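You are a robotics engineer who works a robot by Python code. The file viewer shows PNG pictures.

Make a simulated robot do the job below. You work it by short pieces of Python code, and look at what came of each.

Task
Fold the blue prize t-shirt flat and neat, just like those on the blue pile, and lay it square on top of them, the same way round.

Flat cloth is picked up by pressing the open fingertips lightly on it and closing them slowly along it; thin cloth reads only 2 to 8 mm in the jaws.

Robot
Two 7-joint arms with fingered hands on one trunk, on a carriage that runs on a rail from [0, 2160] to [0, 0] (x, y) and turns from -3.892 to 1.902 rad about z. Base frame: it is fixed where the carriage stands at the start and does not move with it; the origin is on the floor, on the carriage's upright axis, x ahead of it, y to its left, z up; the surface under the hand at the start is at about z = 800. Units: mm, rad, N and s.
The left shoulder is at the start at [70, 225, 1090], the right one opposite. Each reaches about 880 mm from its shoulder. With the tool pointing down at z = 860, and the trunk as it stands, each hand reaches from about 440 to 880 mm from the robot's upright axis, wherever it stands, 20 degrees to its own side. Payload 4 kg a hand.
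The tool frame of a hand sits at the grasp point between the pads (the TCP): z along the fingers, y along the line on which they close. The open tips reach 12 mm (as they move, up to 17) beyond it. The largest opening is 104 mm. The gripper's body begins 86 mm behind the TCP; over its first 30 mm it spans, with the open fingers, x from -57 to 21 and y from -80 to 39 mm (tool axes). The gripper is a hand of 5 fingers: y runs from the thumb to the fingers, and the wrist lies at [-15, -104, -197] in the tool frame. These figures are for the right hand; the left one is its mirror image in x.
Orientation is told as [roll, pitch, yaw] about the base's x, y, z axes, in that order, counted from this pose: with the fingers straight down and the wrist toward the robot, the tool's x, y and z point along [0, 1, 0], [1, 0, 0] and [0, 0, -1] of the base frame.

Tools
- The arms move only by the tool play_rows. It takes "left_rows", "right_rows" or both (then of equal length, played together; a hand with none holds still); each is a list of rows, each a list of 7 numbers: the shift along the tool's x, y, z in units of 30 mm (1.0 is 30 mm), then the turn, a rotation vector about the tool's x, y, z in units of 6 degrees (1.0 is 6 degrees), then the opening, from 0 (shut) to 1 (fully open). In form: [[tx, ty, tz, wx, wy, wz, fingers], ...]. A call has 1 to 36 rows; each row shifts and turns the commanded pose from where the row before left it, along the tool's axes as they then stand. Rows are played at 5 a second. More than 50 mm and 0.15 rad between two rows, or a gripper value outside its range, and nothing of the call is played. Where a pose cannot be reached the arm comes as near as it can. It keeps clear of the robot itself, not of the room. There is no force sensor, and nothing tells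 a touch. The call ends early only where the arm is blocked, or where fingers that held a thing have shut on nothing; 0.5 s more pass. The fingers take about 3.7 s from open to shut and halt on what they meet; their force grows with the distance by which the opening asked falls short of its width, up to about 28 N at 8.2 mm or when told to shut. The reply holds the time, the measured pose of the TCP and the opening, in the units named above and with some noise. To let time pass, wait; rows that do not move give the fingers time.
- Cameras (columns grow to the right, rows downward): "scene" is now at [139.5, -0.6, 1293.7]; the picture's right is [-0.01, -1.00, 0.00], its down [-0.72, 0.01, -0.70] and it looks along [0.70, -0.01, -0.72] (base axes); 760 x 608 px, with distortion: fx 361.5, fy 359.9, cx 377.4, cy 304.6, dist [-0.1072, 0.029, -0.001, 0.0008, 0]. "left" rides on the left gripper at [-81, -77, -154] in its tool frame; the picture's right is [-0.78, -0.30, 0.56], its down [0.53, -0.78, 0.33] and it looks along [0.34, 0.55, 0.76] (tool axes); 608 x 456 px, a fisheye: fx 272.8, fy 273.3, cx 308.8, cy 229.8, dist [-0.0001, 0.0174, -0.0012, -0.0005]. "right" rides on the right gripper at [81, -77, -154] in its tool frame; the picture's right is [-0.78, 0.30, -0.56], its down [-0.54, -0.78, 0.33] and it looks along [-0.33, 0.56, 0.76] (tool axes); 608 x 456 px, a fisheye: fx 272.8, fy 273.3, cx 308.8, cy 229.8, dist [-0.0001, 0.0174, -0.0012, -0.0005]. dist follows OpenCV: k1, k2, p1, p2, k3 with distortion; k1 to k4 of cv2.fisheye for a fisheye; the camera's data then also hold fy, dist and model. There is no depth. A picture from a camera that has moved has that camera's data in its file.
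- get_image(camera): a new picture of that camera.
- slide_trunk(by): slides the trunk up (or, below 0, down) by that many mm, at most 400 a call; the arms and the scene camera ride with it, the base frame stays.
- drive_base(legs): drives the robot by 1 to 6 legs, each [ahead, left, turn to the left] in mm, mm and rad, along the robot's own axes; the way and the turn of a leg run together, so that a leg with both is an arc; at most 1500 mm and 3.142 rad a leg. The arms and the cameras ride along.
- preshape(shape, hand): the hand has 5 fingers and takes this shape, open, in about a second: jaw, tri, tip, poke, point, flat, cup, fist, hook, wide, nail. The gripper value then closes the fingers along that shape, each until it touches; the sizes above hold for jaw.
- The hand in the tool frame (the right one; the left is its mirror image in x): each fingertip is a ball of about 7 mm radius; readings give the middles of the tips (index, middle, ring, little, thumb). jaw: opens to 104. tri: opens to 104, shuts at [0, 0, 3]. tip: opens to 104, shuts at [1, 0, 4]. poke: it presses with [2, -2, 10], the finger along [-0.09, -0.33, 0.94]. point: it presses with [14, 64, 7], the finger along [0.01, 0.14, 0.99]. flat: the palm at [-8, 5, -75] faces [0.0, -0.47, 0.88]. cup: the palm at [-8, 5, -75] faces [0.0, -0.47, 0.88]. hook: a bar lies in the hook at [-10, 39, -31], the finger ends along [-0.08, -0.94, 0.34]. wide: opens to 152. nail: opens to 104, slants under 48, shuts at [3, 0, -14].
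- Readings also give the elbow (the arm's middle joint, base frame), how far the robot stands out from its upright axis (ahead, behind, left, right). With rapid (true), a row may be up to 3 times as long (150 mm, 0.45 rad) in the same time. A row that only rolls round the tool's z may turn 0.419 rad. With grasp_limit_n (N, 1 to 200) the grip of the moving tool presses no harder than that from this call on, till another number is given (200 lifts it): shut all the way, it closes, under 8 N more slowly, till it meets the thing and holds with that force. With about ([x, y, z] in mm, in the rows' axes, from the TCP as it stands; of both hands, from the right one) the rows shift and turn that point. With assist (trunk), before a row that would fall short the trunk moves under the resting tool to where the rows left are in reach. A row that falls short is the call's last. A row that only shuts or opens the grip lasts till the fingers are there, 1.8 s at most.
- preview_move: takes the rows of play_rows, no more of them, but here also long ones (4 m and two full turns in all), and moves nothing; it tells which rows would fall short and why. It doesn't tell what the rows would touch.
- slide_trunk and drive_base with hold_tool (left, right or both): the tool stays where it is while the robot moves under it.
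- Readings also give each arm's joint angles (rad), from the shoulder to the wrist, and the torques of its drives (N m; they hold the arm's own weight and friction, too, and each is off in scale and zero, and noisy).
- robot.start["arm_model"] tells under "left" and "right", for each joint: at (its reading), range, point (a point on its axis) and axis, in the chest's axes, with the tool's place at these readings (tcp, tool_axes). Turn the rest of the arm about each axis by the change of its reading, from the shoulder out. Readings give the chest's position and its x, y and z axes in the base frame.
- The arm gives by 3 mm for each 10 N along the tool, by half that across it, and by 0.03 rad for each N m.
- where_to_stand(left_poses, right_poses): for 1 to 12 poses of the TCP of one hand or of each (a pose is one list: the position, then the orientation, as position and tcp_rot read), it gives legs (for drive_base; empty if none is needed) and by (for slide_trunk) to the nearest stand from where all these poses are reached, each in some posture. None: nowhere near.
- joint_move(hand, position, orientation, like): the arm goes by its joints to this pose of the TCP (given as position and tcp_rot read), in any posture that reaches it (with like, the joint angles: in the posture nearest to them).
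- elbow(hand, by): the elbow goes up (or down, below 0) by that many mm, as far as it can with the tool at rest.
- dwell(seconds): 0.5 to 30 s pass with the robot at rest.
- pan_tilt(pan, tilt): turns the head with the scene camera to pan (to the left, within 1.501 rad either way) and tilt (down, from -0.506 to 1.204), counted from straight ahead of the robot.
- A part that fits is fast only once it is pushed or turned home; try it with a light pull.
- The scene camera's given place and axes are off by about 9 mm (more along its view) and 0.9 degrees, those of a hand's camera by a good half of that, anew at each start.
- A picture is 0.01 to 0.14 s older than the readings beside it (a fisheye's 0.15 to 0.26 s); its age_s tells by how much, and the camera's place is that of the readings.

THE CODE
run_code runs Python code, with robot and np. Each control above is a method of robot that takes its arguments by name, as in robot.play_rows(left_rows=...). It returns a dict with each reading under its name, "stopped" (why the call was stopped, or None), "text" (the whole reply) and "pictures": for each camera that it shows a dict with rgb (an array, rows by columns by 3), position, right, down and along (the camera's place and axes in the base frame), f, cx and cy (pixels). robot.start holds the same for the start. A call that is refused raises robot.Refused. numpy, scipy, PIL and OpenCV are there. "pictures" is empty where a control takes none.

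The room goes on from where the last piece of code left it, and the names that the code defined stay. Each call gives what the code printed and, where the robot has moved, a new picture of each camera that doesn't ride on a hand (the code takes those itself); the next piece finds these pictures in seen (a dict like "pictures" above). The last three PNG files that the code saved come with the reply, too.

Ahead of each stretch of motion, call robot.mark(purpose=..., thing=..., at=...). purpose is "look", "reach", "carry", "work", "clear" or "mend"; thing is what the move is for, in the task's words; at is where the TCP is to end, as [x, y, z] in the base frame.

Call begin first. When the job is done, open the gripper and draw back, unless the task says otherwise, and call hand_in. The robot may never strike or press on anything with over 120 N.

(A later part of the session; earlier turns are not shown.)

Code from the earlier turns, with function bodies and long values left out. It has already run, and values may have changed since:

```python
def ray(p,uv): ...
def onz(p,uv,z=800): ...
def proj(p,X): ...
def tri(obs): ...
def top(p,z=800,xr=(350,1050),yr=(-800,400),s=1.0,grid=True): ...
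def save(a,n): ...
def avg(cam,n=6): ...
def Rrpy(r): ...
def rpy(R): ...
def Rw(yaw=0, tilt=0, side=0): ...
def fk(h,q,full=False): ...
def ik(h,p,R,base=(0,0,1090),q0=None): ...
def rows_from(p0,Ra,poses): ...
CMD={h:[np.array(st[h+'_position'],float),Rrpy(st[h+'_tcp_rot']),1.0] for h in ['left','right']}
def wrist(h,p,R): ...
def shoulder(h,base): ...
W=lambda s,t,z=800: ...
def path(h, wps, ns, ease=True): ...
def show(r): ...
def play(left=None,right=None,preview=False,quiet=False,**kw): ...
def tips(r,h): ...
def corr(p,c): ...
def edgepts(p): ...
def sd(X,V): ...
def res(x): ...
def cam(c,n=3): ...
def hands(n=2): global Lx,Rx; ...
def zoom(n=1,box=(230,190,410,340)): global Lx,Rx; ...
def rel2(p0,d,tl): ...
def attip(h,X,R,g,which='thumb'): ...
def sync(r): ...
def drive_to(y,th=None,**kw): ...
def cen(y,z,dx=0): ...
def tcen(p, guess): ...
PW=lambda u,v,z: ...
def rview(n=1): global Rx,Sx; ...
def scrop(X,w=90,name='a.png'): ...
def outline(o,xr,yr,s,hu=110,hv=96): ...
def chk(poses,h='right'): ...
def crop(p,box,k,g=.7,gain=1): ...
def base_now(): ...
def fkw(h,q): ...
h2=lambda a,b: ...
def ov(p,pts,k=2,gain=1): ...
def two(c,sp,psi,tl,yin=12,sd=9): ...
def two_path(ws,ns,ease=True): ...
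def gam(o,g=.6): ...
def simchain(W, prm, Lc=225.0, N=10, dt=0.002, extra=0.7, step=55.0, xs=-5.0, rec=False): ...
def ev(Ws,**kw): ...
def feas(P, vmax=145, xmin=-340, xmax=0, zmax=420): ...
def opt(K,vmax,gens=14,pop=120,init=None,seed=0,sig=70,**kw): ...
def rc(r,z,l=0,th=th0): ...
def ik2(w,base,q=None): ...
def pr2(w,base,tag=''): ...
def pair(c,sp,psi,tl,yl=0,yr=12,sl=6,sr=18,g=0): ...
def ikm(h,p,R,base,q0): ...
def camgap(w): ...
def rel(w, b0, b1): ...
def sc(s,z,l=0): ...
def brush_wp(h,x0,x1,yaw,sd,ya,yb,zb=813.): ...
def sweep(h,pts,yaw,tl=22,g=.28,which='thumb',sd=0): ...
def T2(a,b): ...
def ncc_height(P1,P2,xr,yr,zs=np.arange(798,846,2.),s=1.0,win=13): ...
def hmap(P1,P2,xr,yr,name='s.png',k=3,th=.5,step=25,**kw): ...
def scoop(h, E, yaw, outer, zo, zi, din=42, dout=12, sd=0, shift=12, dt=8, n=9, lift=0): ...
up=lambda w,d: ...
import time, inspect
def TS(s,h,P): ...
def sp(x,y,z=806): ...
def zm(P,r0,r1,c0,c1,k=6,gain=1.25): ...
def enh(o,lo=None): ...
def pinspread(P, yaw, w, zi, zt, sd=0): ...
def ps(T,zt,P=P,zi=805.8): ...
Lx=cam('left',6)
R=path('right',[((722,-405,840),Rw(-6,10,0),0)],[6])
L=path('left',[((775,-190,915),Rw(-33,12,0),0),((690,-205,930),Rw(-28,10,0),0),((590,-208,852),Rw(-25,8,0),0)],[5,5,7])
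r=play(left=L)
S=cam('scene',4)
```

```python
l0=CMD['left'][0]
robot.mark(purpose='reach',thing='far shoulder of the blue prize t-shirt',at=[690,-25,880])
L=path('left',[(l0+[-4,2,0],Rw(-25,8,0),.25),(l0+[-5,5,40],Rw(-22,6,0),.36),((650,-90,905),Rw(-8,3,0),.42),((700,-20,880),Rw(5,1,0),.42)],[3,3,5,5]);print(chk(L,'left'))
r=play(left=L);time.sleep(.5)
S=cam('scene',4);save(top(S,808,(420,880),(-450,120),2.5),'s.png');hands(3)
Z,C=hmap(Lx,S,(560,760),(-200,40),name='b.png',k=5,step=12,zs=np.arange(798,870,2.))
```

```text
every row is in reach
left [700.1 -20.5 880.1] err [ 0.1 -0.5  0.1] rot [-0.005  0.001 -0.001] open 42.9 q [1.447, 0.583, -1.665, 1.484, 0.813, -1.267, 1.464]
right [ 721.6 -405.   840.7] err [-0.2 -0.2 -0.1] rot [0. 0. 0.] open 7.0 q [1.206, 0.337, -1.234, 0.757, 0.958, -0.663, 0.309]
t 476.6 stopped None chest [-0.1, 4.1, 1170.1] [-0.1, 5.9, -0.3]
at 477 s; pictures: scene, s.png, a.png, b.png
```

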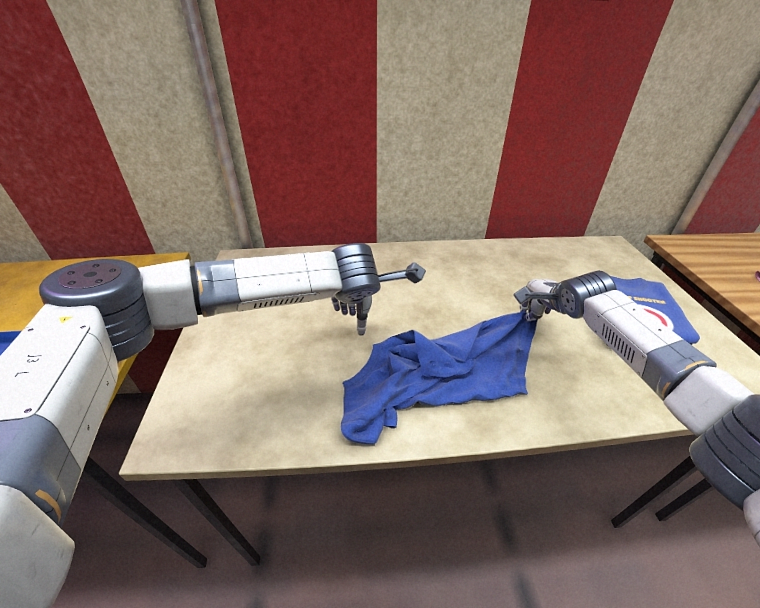

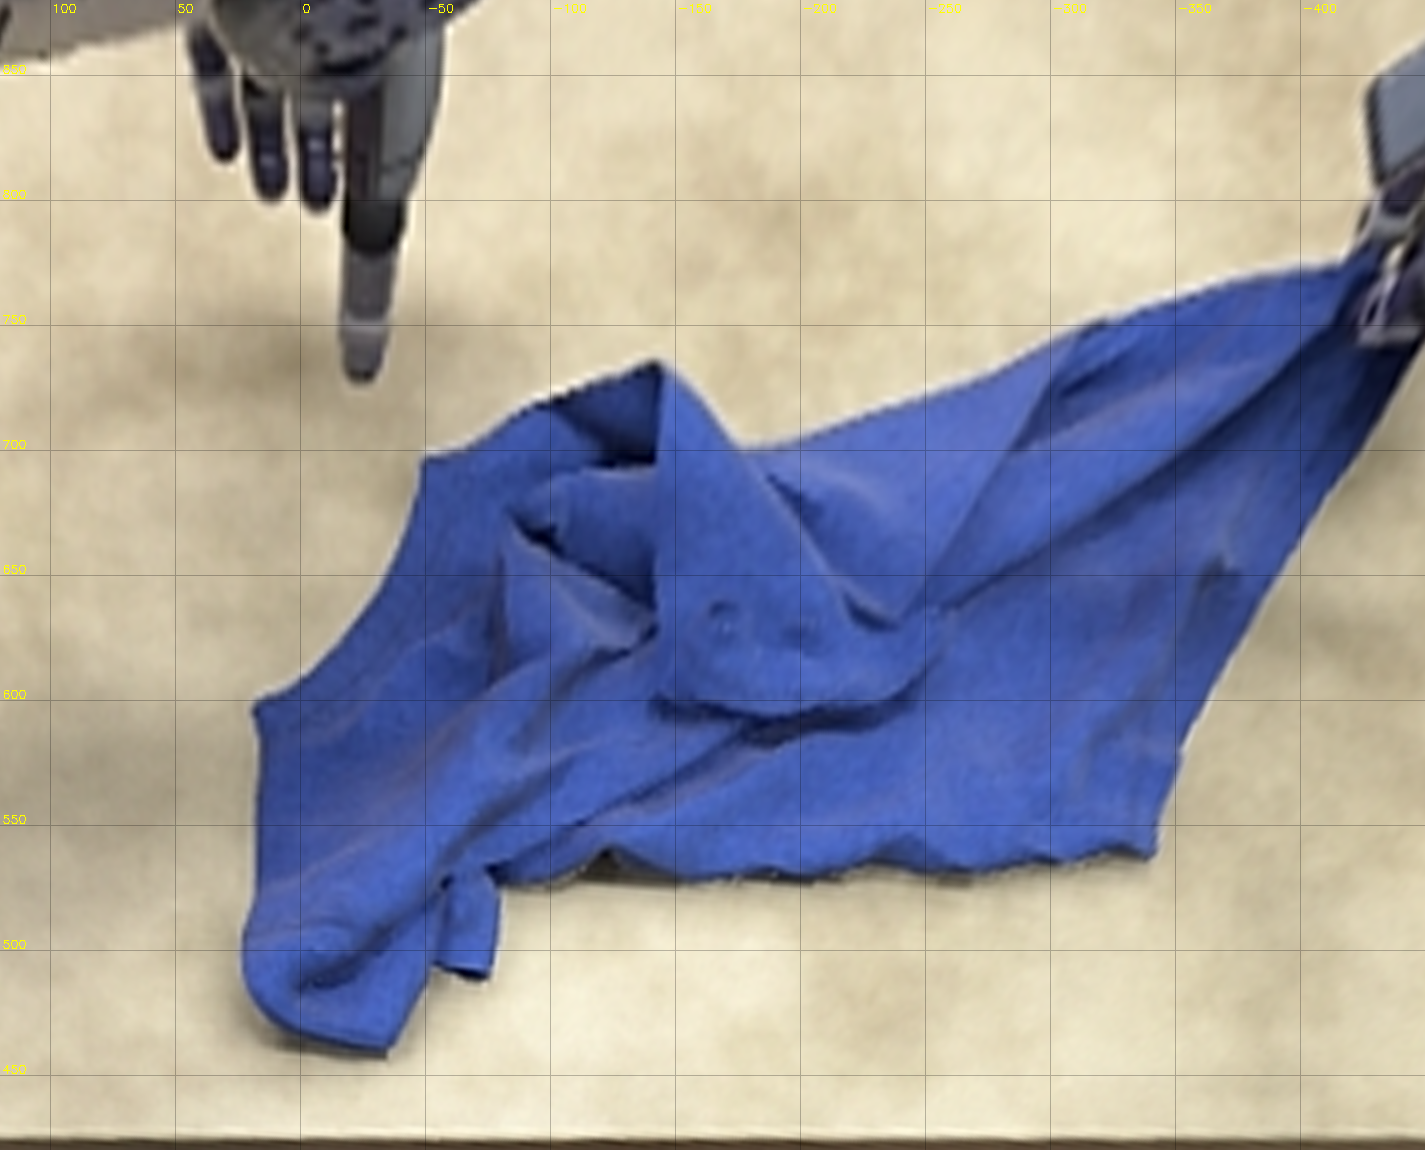

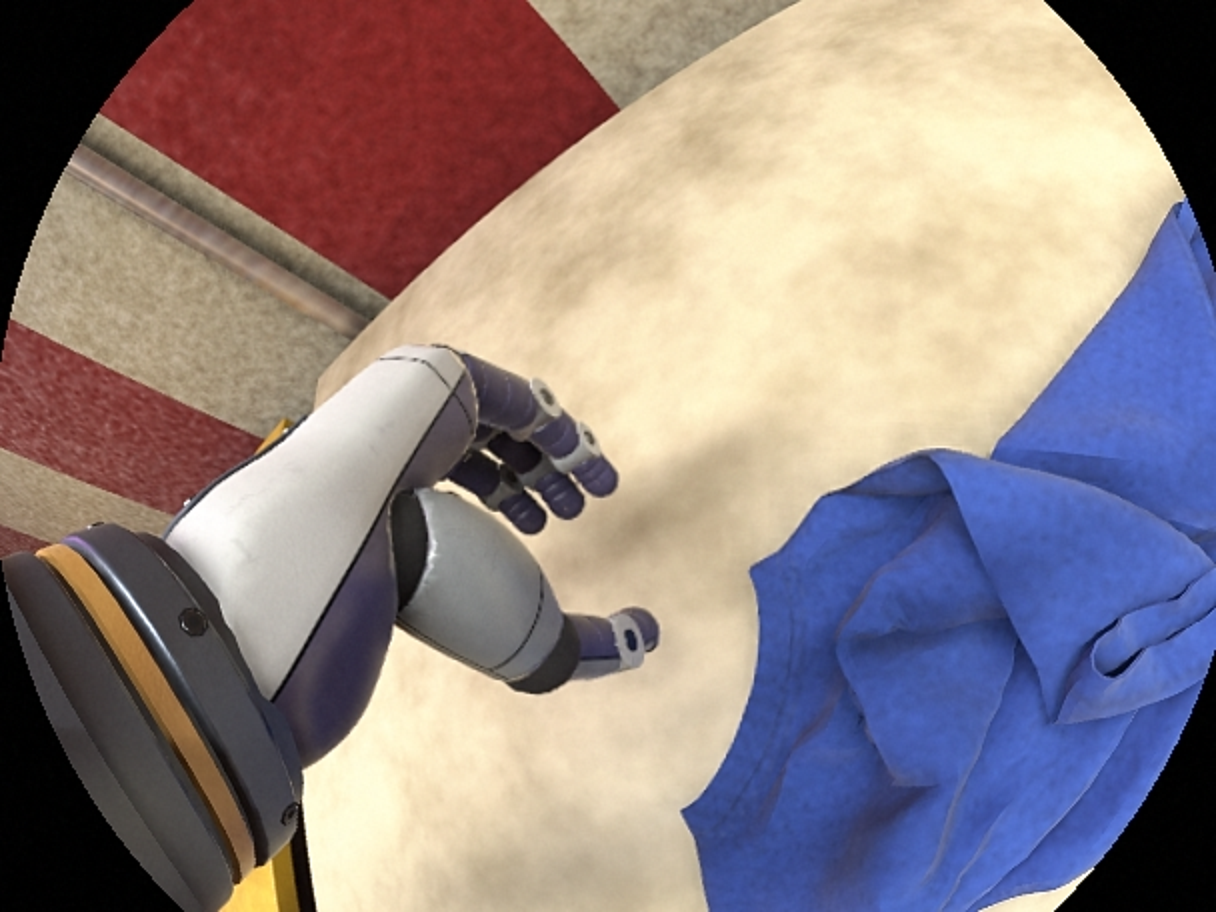

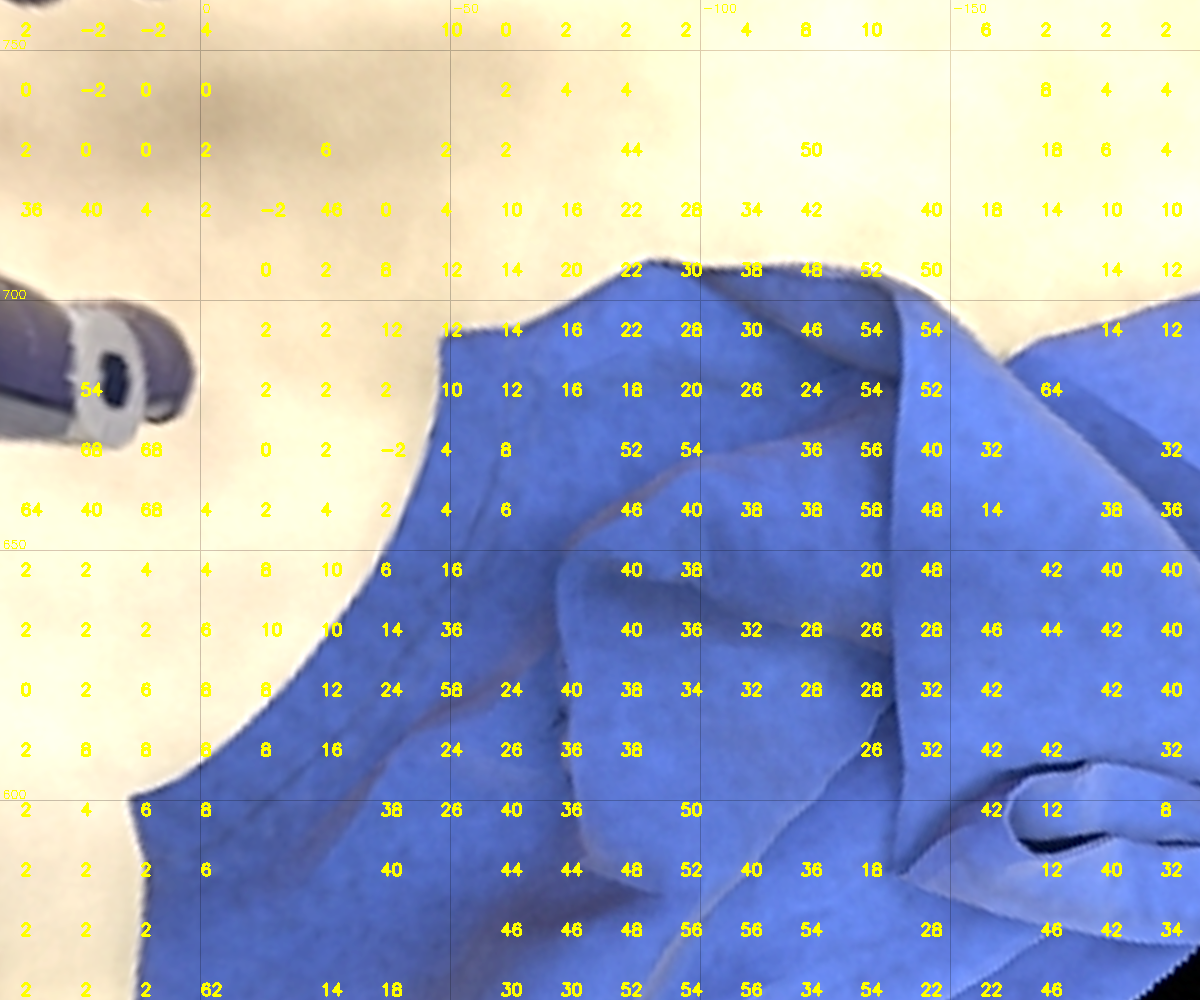

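```python
st,cl=scoop('left',(701,-79),14,'finger',808.0,811.0,din=27,dout=16,shift=11,dt=0,n=8)
print(st[0],st[2],cl[-1][0])
A=path('left',[up(st,(4,4,35)),up(st,(1,0,14)),st],[4,2,3])
e=cl[-1]
rows=A+cl+[e]+[up(e,(1,1,4)),up(e,(3,4,12)),up(e,(6,10,24)),up(e,(8,14,32))]
print(chk(rows,'left'))
robot.mark(purpose='reach',thing='far shoulder of the blue prize t-shirt',at=[float(v) for v in e[0]])
r=play(left=rows,grasp_limit_n=20);time.sleep(.4)
hands(3);save(zm(Lx,200,380,230,430,5,1.1),'b.png')
```

```text
[696.49994805 -82.69852304 813.11997496] 0.2692307692307692 [685.80807065 -85.36430748 812.38711786]
every row is in reach
left [693.8 -71.6 844.2] err [-0.  -0.2 -0.2] rot [-0.     0.002 -0.001] open 7.5 q [1.396, 0.379, -1.662, 1.265, 0.855, -1.34, 1.58]
right [ 721.6 -404.9  840.8] err [-0.2 -0.1  0. ] rot [0. 0. 0.] open 7.0 q [1.206, 0.337, -1.234, 0.759, 0.958, -0.663, 0.309]
t 481.6 stopped None chest [0.0, 4.2, 1169.6] [-0.1, 5.9, -0.3]
at 482 s; pictures: scene, a.png, b.png
```

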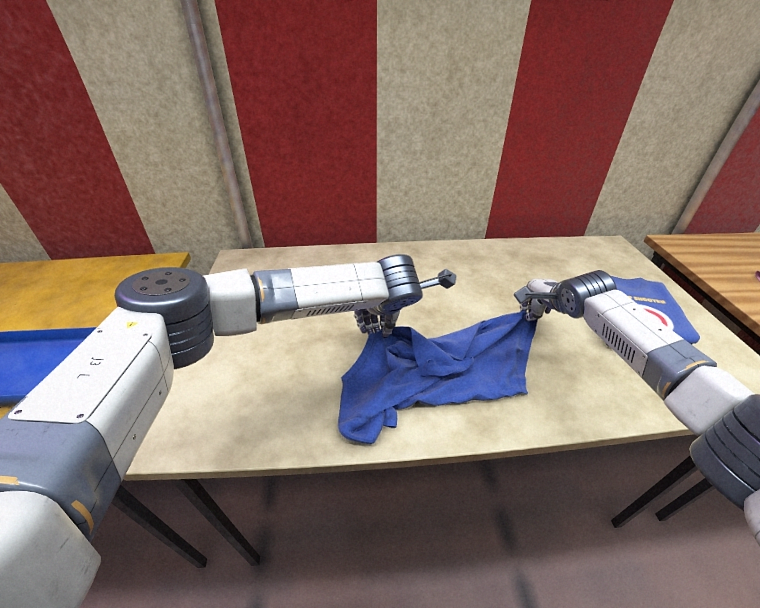

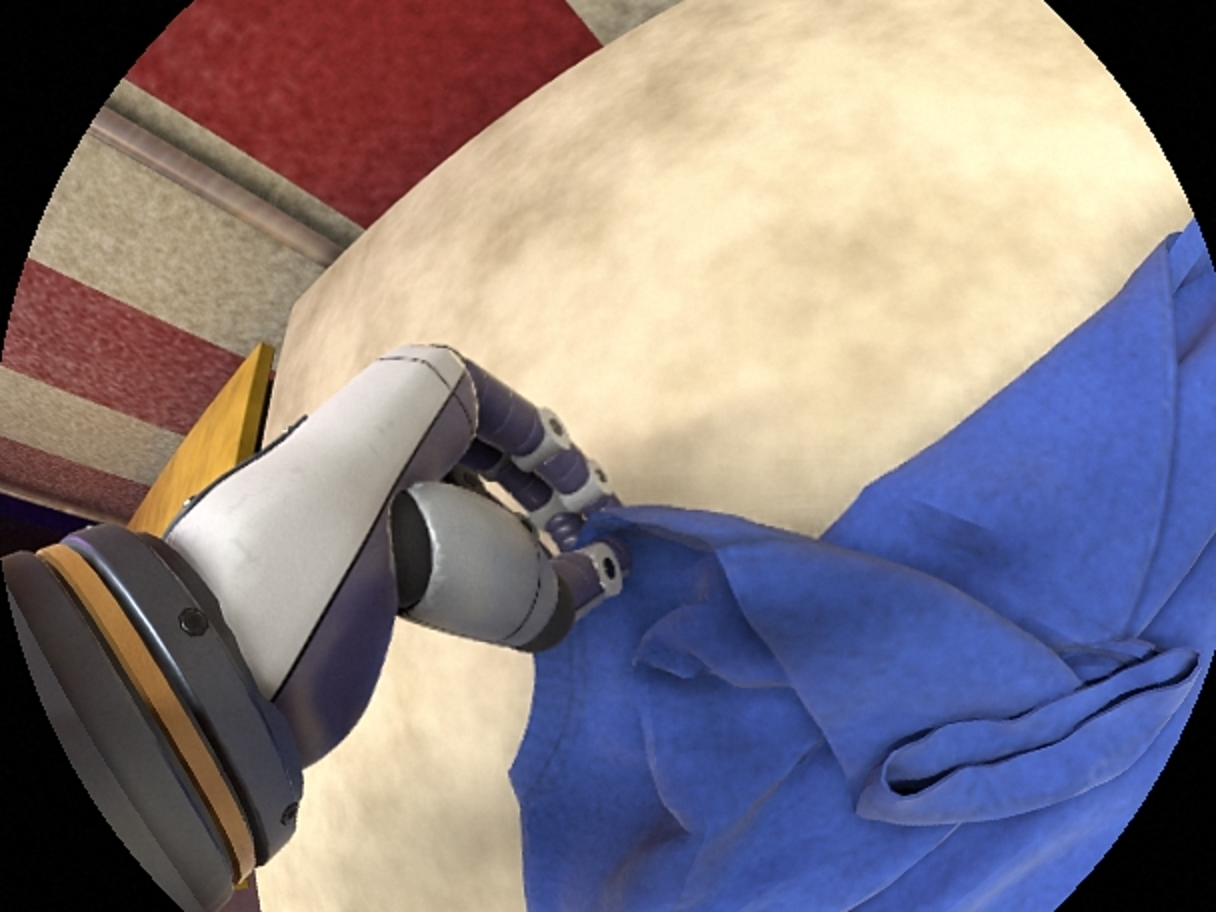

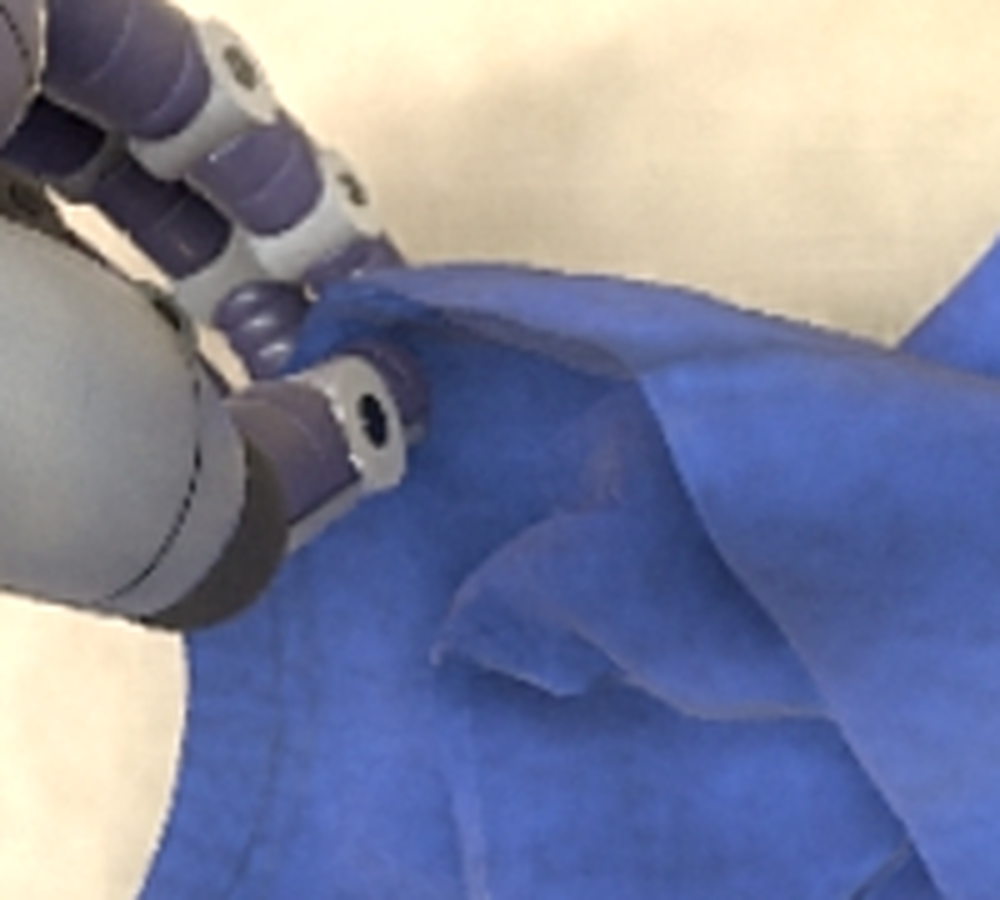

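```python
WL=[((685,0,915),Rw(8,3,-6),0),((640,70,1060),Rw(3,10,-14),0),((560,125,1205),Rw(0,16,-18),0)]
WR=[((710,-395,925),Rw(-3,10,3),0),((650,-348,1100),Rw(0,14,6),0),((560,-295,1265),Rw(2,20,8),0)]
L=path('left',WL,[6,7,7]);R=path('right',WR,[6,7,7])
print([round(np.linalg.norm(a[0]-b[0])) for a,b in zip(L,R)],min(camgap(w) for w in zip(L,R)),L[-1][1][:,2])
r=play(L,R,preview=True)
if 'every row' in r['text']:
    robot.mark(purpose='mend',thing='blue prize t-shirt (let it hang straight)',at=[560,-85,1235])
    r=play(L,R);time.sleep(1.0)
    S=cam('scene',3);save(zm(S,60,460,150,650,3,1.5),'s.png');hands()
```

```text
[341, 351, 363, 374, 384, 393, 402, 408, 412, 415, 417, 419, 420, 422, 424, 425, 425, 425, 425, 424] 157.68603924516685 [ 0.2621467  -0.30901699 -0.9142142 ]
left_rows 20 max mm 27.9 max rad 0.033
right_rows 20 max mm 32.8 max rad 0.018
every row is in reach
left [ 559.6  124.4 1204.1] err [-0.4 -0.6 -0.9] rot [-0.002  0.003  0.004] open 7.5 q [1.911, 1.295, -1.267, 2.215, 1.255, -1.428, 1.288]
right [ 560.1 -295.8 1265.1] err [ 0.1 -0.8  0.1] rot [ 0.005  0.002 -0.   ] open 7.0 q [1.696, 0.674, -0.979, 1.639, 1.251, -1.34, 0.628]
t 486.4 stopped None chest [0.1, 3.9, 1167.4] [-0.1, 5.9, -0.3]
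at 488 s; pictures: scene, s.png, a.png, b.png
```

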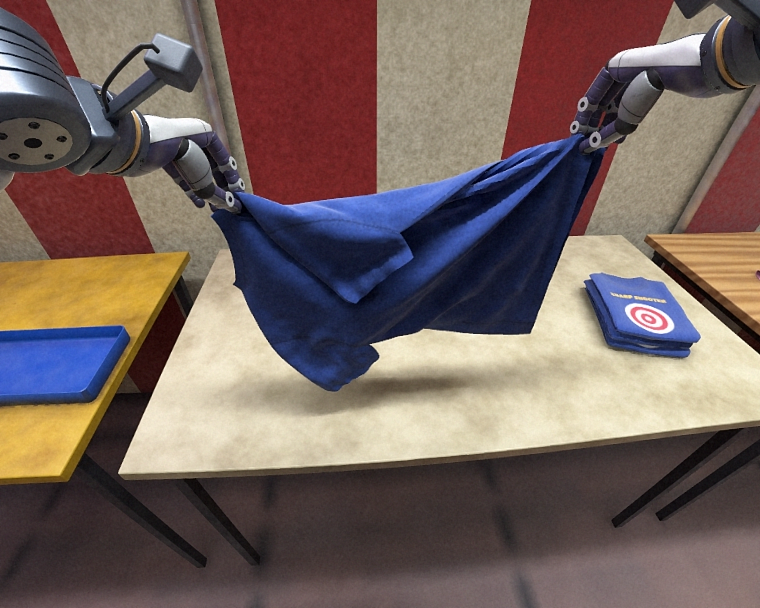

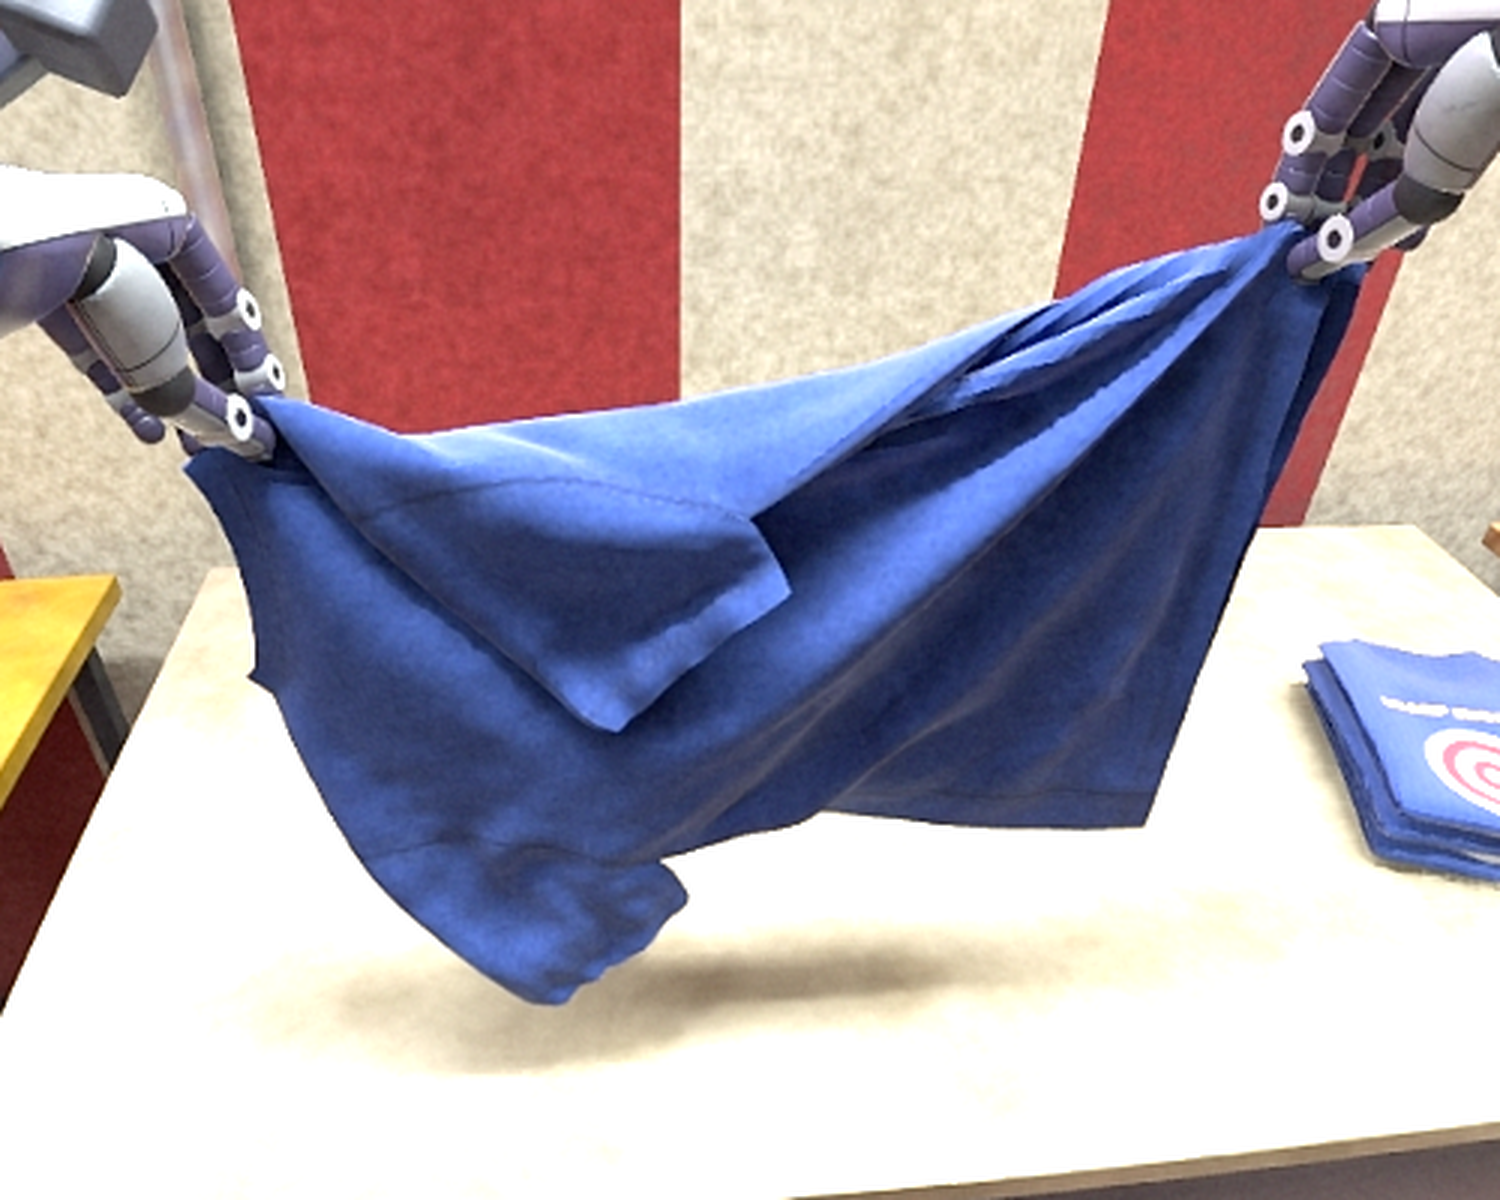

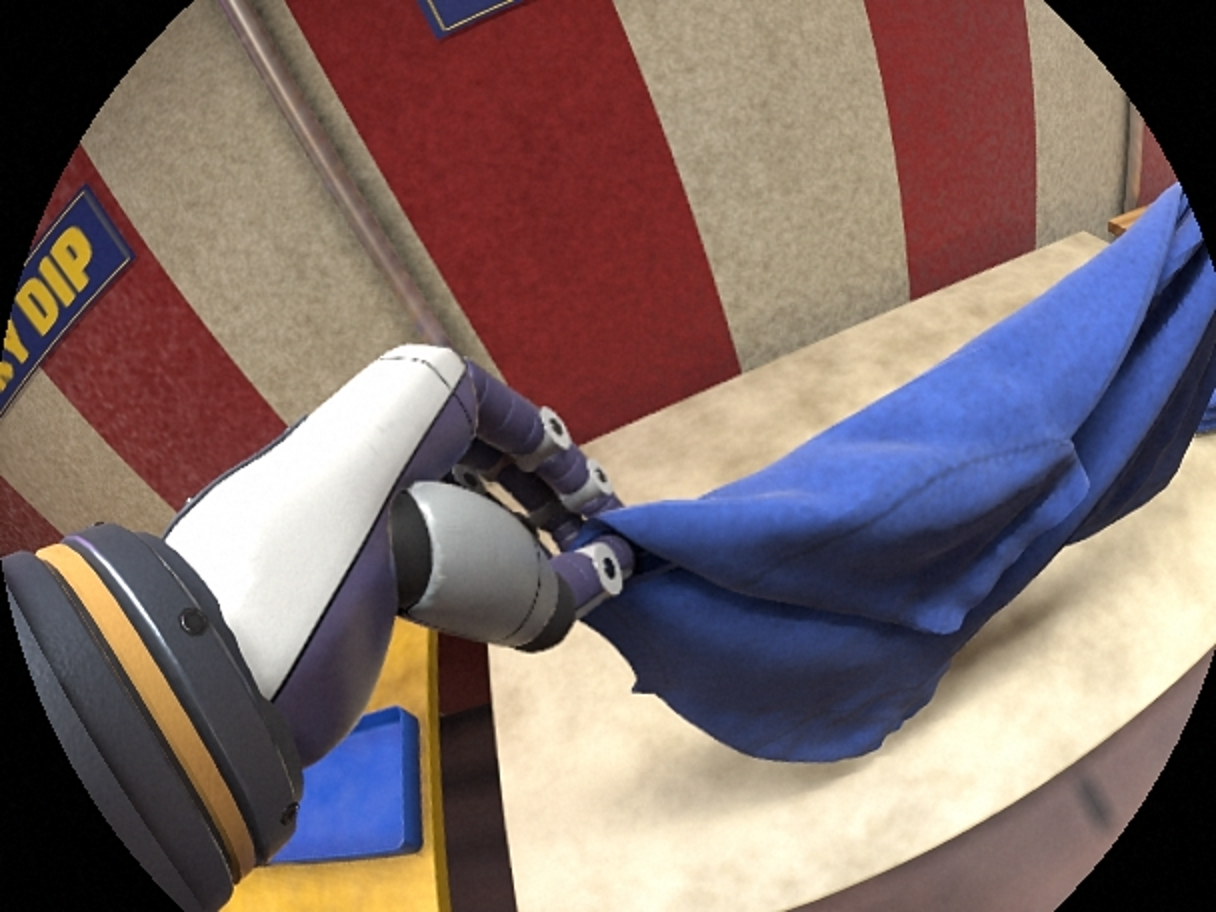

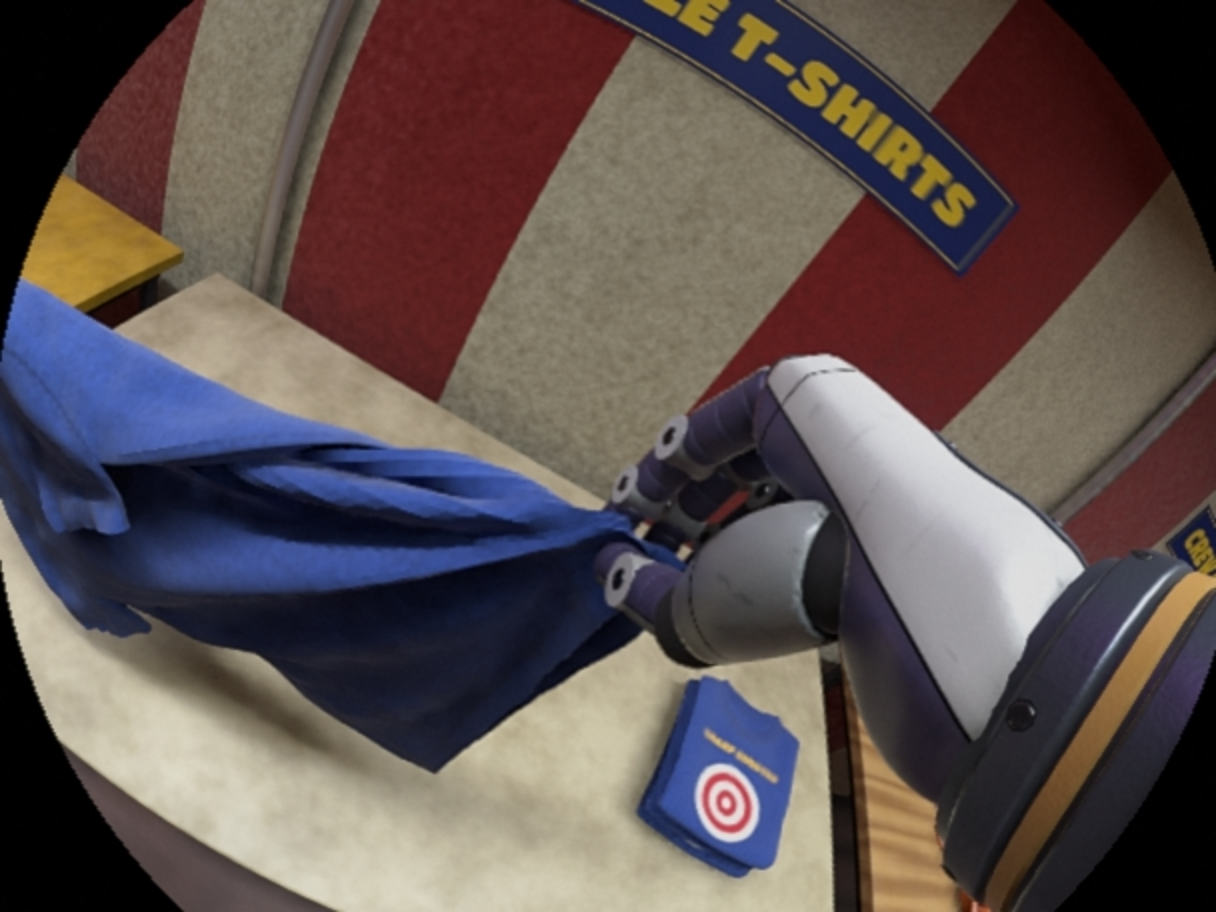

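```python
S=cam('scene',8);Rx=cam('right',6);Lx=cam('left',6)
z2=lambda c,r:((150+c/3)*2,(60+r/3)*2)
print('hem corner',TS(z2(1145,826),(437,772),Rx))
print('kink',TS(z2(820,811),(255,653),Rx),TS(z2(820,811),(1068,545),Lx))
print('near cuff top',TS(z2(560,1003),(878,750),Lx))
print('near cuff low',TS(z2(688,895),(150,630),Rx))
print('far cuff top',TS(z2(620,730),(957,632),Lx),'far cuff low',TS(z2(790,592),(1088,490),Lx),'far armpit',TS(z2(752,518),(1072,443),Lx))
print('near neck',TS(z2(250,678),(633,692),Lx),'far neck',TS(z2(185,470),(582,620),Lx))
save(zm(S,130,400,330,620,5,2.3),'s.png');save(zm(Rx,190,400,20,350,4,2.0),'b.png')
```

```text
hem corner (array([ 562., -316.,  947.]), 1.7)
kink (array([ 585., -135.,  944.]), 7.0) (array([ 539., -125., 1014.]), 15.5)
near cuff top (array([522.,  24., 870.]), 1.2)
near cuff low (array([549., -50., 926.]), 0.2)
far cuff top (array([ 521.,  -15., 1072.]), 1.9) far cuff low (array([ 524.,  -87., 1139.]), 3.0) far armpit (array([ 532.,  -72., 1171.]), 2.0)
near neck (array([ 562.,  156., 1083.]), 0.2) far neck (array([ 531.,  140., 1205.]), 3.5)
at 488 s; pictures: s.png, b.png
```

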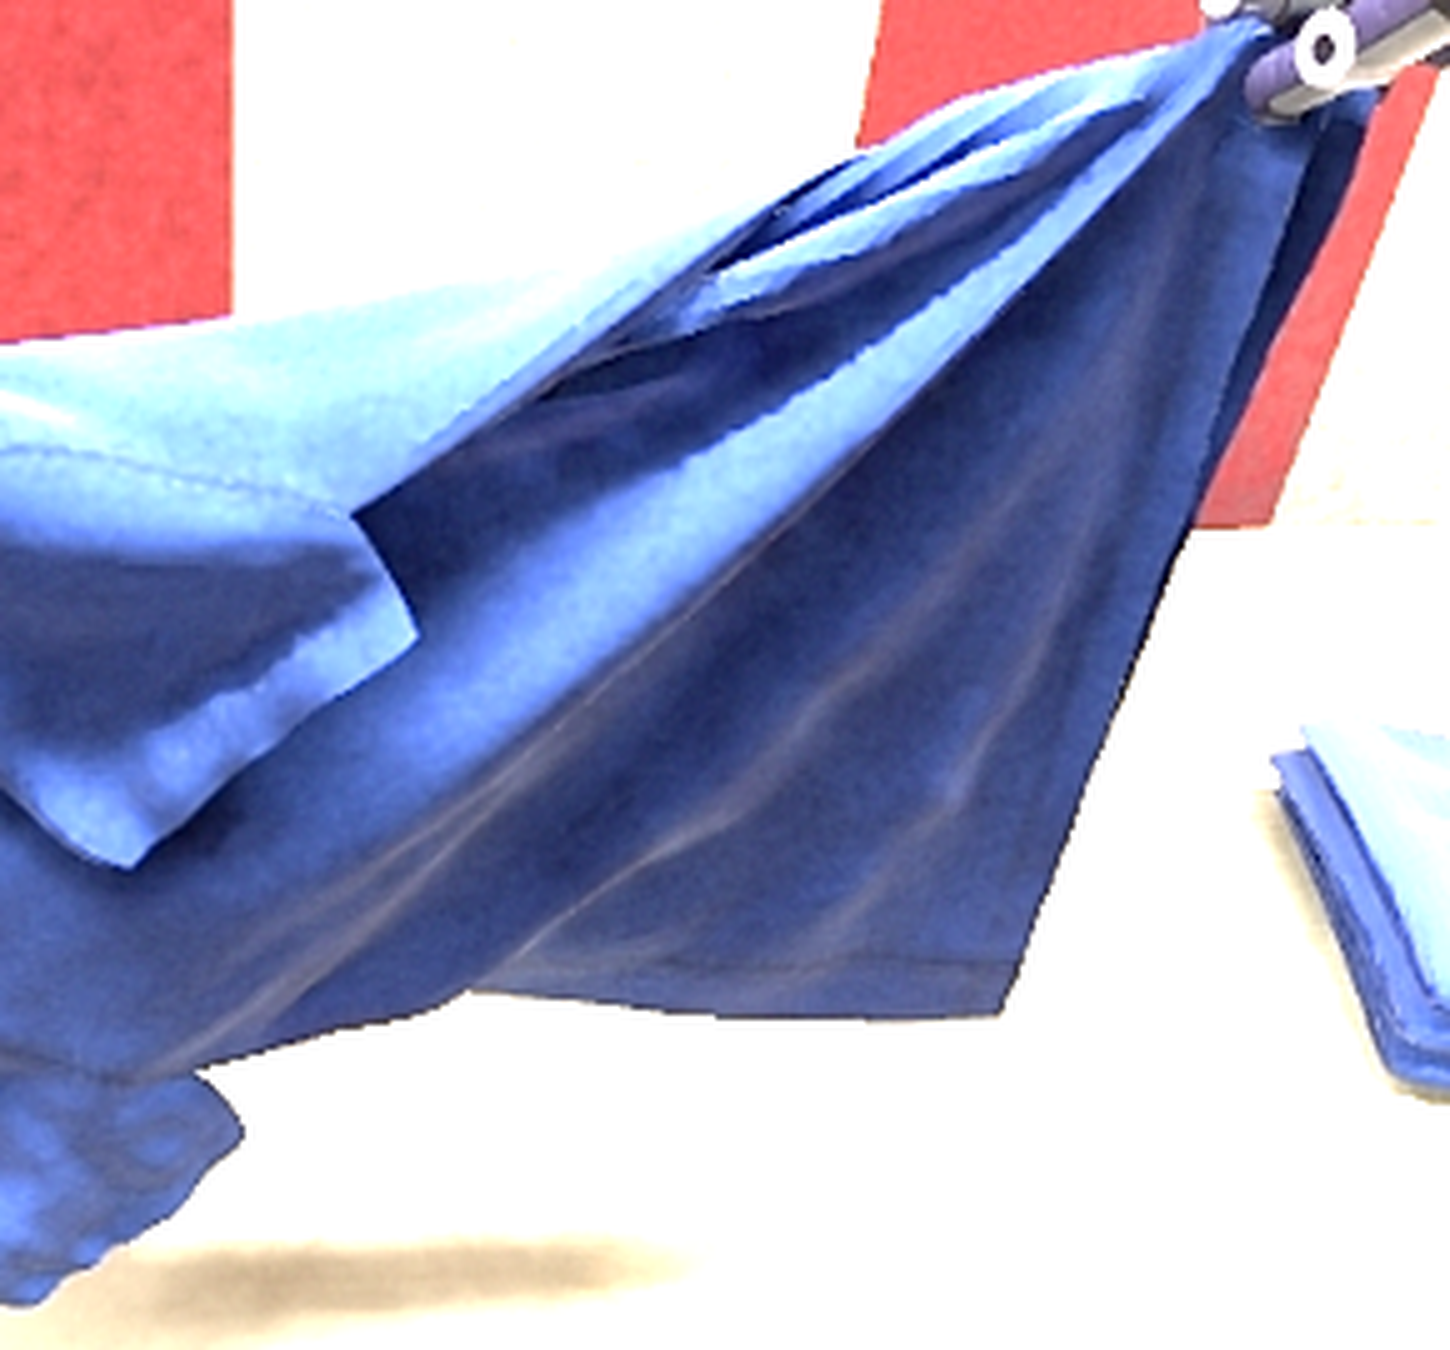

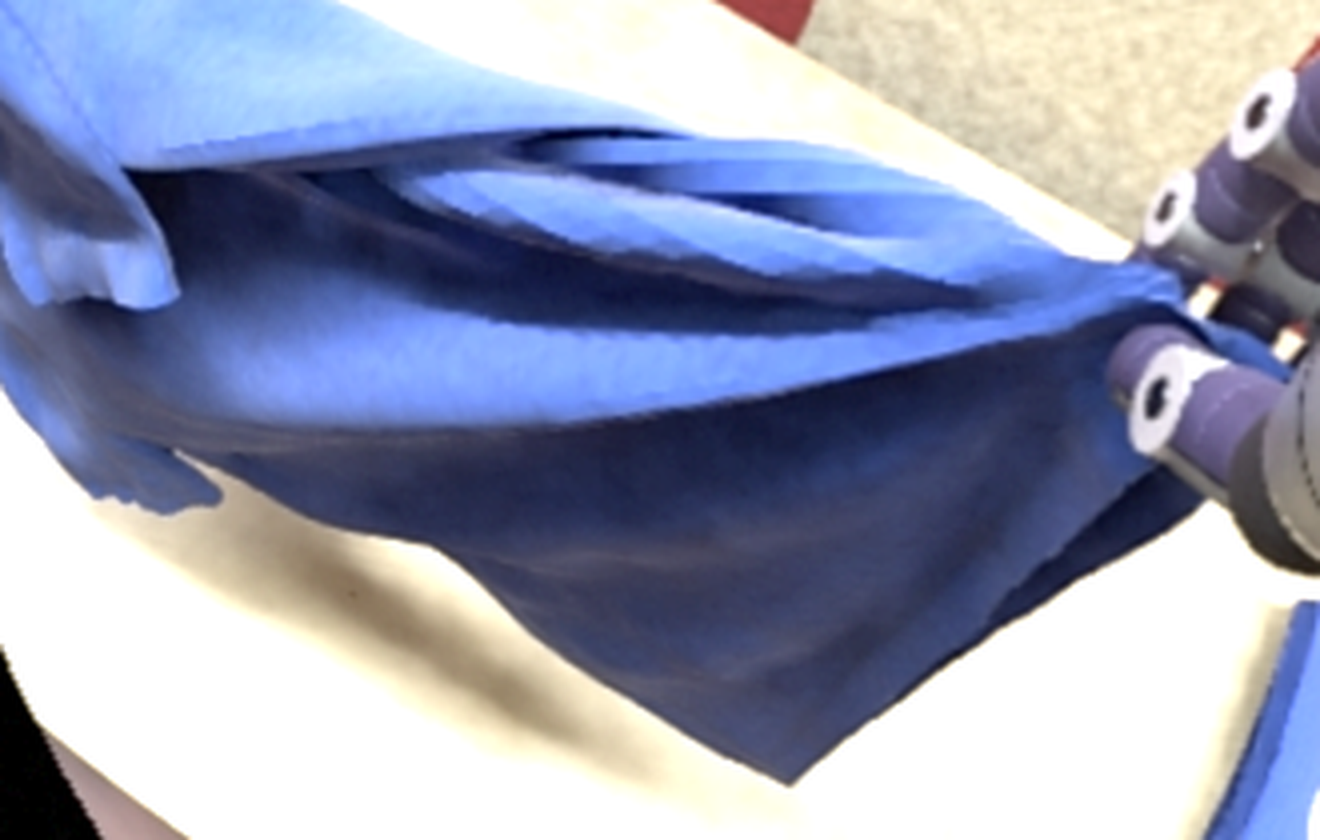

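```python
robot.mark(purpose='work',thing='blue prize t-shirt (lay it out print down)',at=[800,-305,860])
r=drive_to(5.9,-0.13,hold_tool='both')
Pl=np.array([442,70.]);Pr=np.array([22,145.]);xc=705;yh=-317
def lay(hr,phi,lead=0):
    n=np.array([np.sin(np.radians(phi)),np.cos(np.radians(phi))]);hl=hr+n@(Pl-Pr);o=[]
    for P_,h in [(Pl,hl),(Pr,hr)]:
        f=P_-h*n;o.append(np.array([xc+f[1]+lead,yh+f[0],803+h]))
    return o
for a in [(400,2,20),(325,4,-5),(255,7,5),(150,12,5),(55,16,3)]: print(a,[v.round() for v in lay(*a)])
```

```text
left [ 560.4  124.4 1204.1] err [0. 0. 0.] rot [0. 0. 0.] open 7.5 q [1.88, 1.052, -1.307, 2.112, 1.211, -1.347, 1.3]
right [ 560.1 -296.3 1264.7] err [0. 0. 0.] rot [0. 0. 0.] open 7.0 q [1.662, 0.915, -0.911, 1.784, 1.257, -1.408, 0.672]
t 490.3 stopped None chest [0.1, 3.8, 1169.7] [2.5, 6.7, -0.132]
(400, 2, 20) [array([ 456.,  113., 1143.]), array([ 470., -309., 1203.])]
(325, 4, -5) [array([ 491.,  106., 1082.]), array([ 521., -318., 1128.])]
(255, 7, 5) [array([ 550.,   97., 1035.]), array([ 602., -326., 1058.])]
(150, 12, 5) [array([620.,  91., 967.]), array([ 708., -326.,  953.])]
(55, 16, 3) [array([683.,  98., 902.]), array([ 800., -310.,  858.])]
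at 490 s; pictures: scene
```

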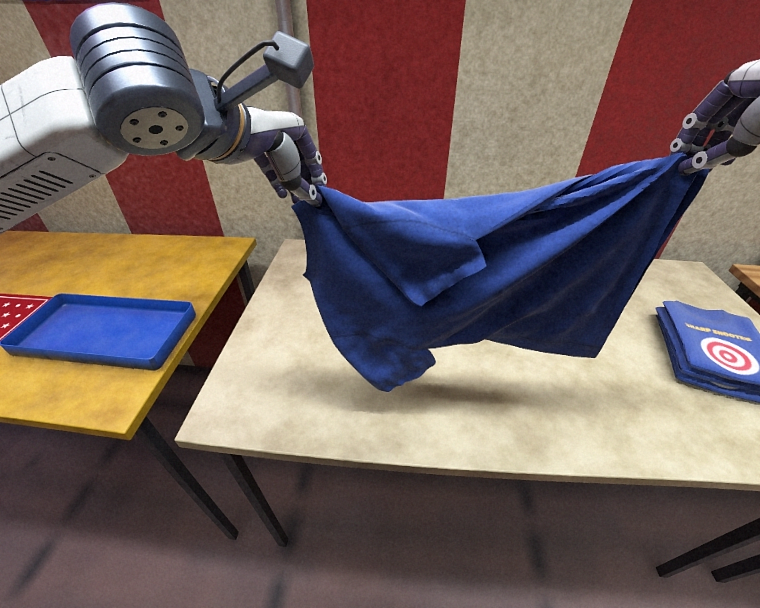

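```python
WL=[((472,120,1155),Rw(0,14,-16),0),((503,114,1092),Rw(0,12,-14),0),((572,108,1040),Rw(0,10,-12),0),((636,100,970),Rw(0,8,-12),0),((690,102,905),Rw(0,6,-12),0)]
WR=[((458,-300,1212),Rw(0,16,8),0),((464,-306,1142),Rw(0,13,8),0),((592,-314,1068),Rw(0,12,6),0),((706,-319,958),Rw(0,14,5),0),((800,-308,862),Rw(0,20,4),0)]
ns=[7,5,8,8,8]
L=path('left',WL,ns);R=path('right',WR,ns)
print([round(np.linalg.norm(a[0]-b[0])) for a,b in zip(L,R)])
r=play(L,R,preview=True)
if 'every row' in r['text']:
    r=play(L[:27],R[:27]);time.sleep(.6)
    S=cam('scene',3);save(zm(S,200,500,230,680,3,1.3),'s.png');hands()
```

```text
[425, 425, 425, 425, 424, 424, 424, 424, 424, 424, 424, 425, 425, 425, 424, 424, 423, 423, 423, 423, 423, 423, 423, 423, 423, 424, 424, 425, 426, 427, 427, 427, 427, 427, 427, 427]
left_rows 36 max mm 20.1 max rad 0.01
right_rows 36 max mm 23.3 max rad 0.014
every row is in reach
left [630.9 100.  974.8] err [-0.6 -0.1 -0.4] rot [ 0.001 -0.003 -0.002] open 7.5 q [1.515, 0.906, -1.571, 1.937, 0.81, -1.101, 1.405]
right [ 697.7 -318.5  965.5] err [-0.4  0.5 -0.5] rot [0.    0.001 0.005] open 7.0 q [1.223, 0.75, -1.138, 1.422, 0.923, -0.894, 0.586]
t 496.8 stopped None chest [-0.1, 4.0, 1170.2] [2.5, 6.7, -0.132]
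at 498 s; pictures: scene, s.png, a.png, b.png
```

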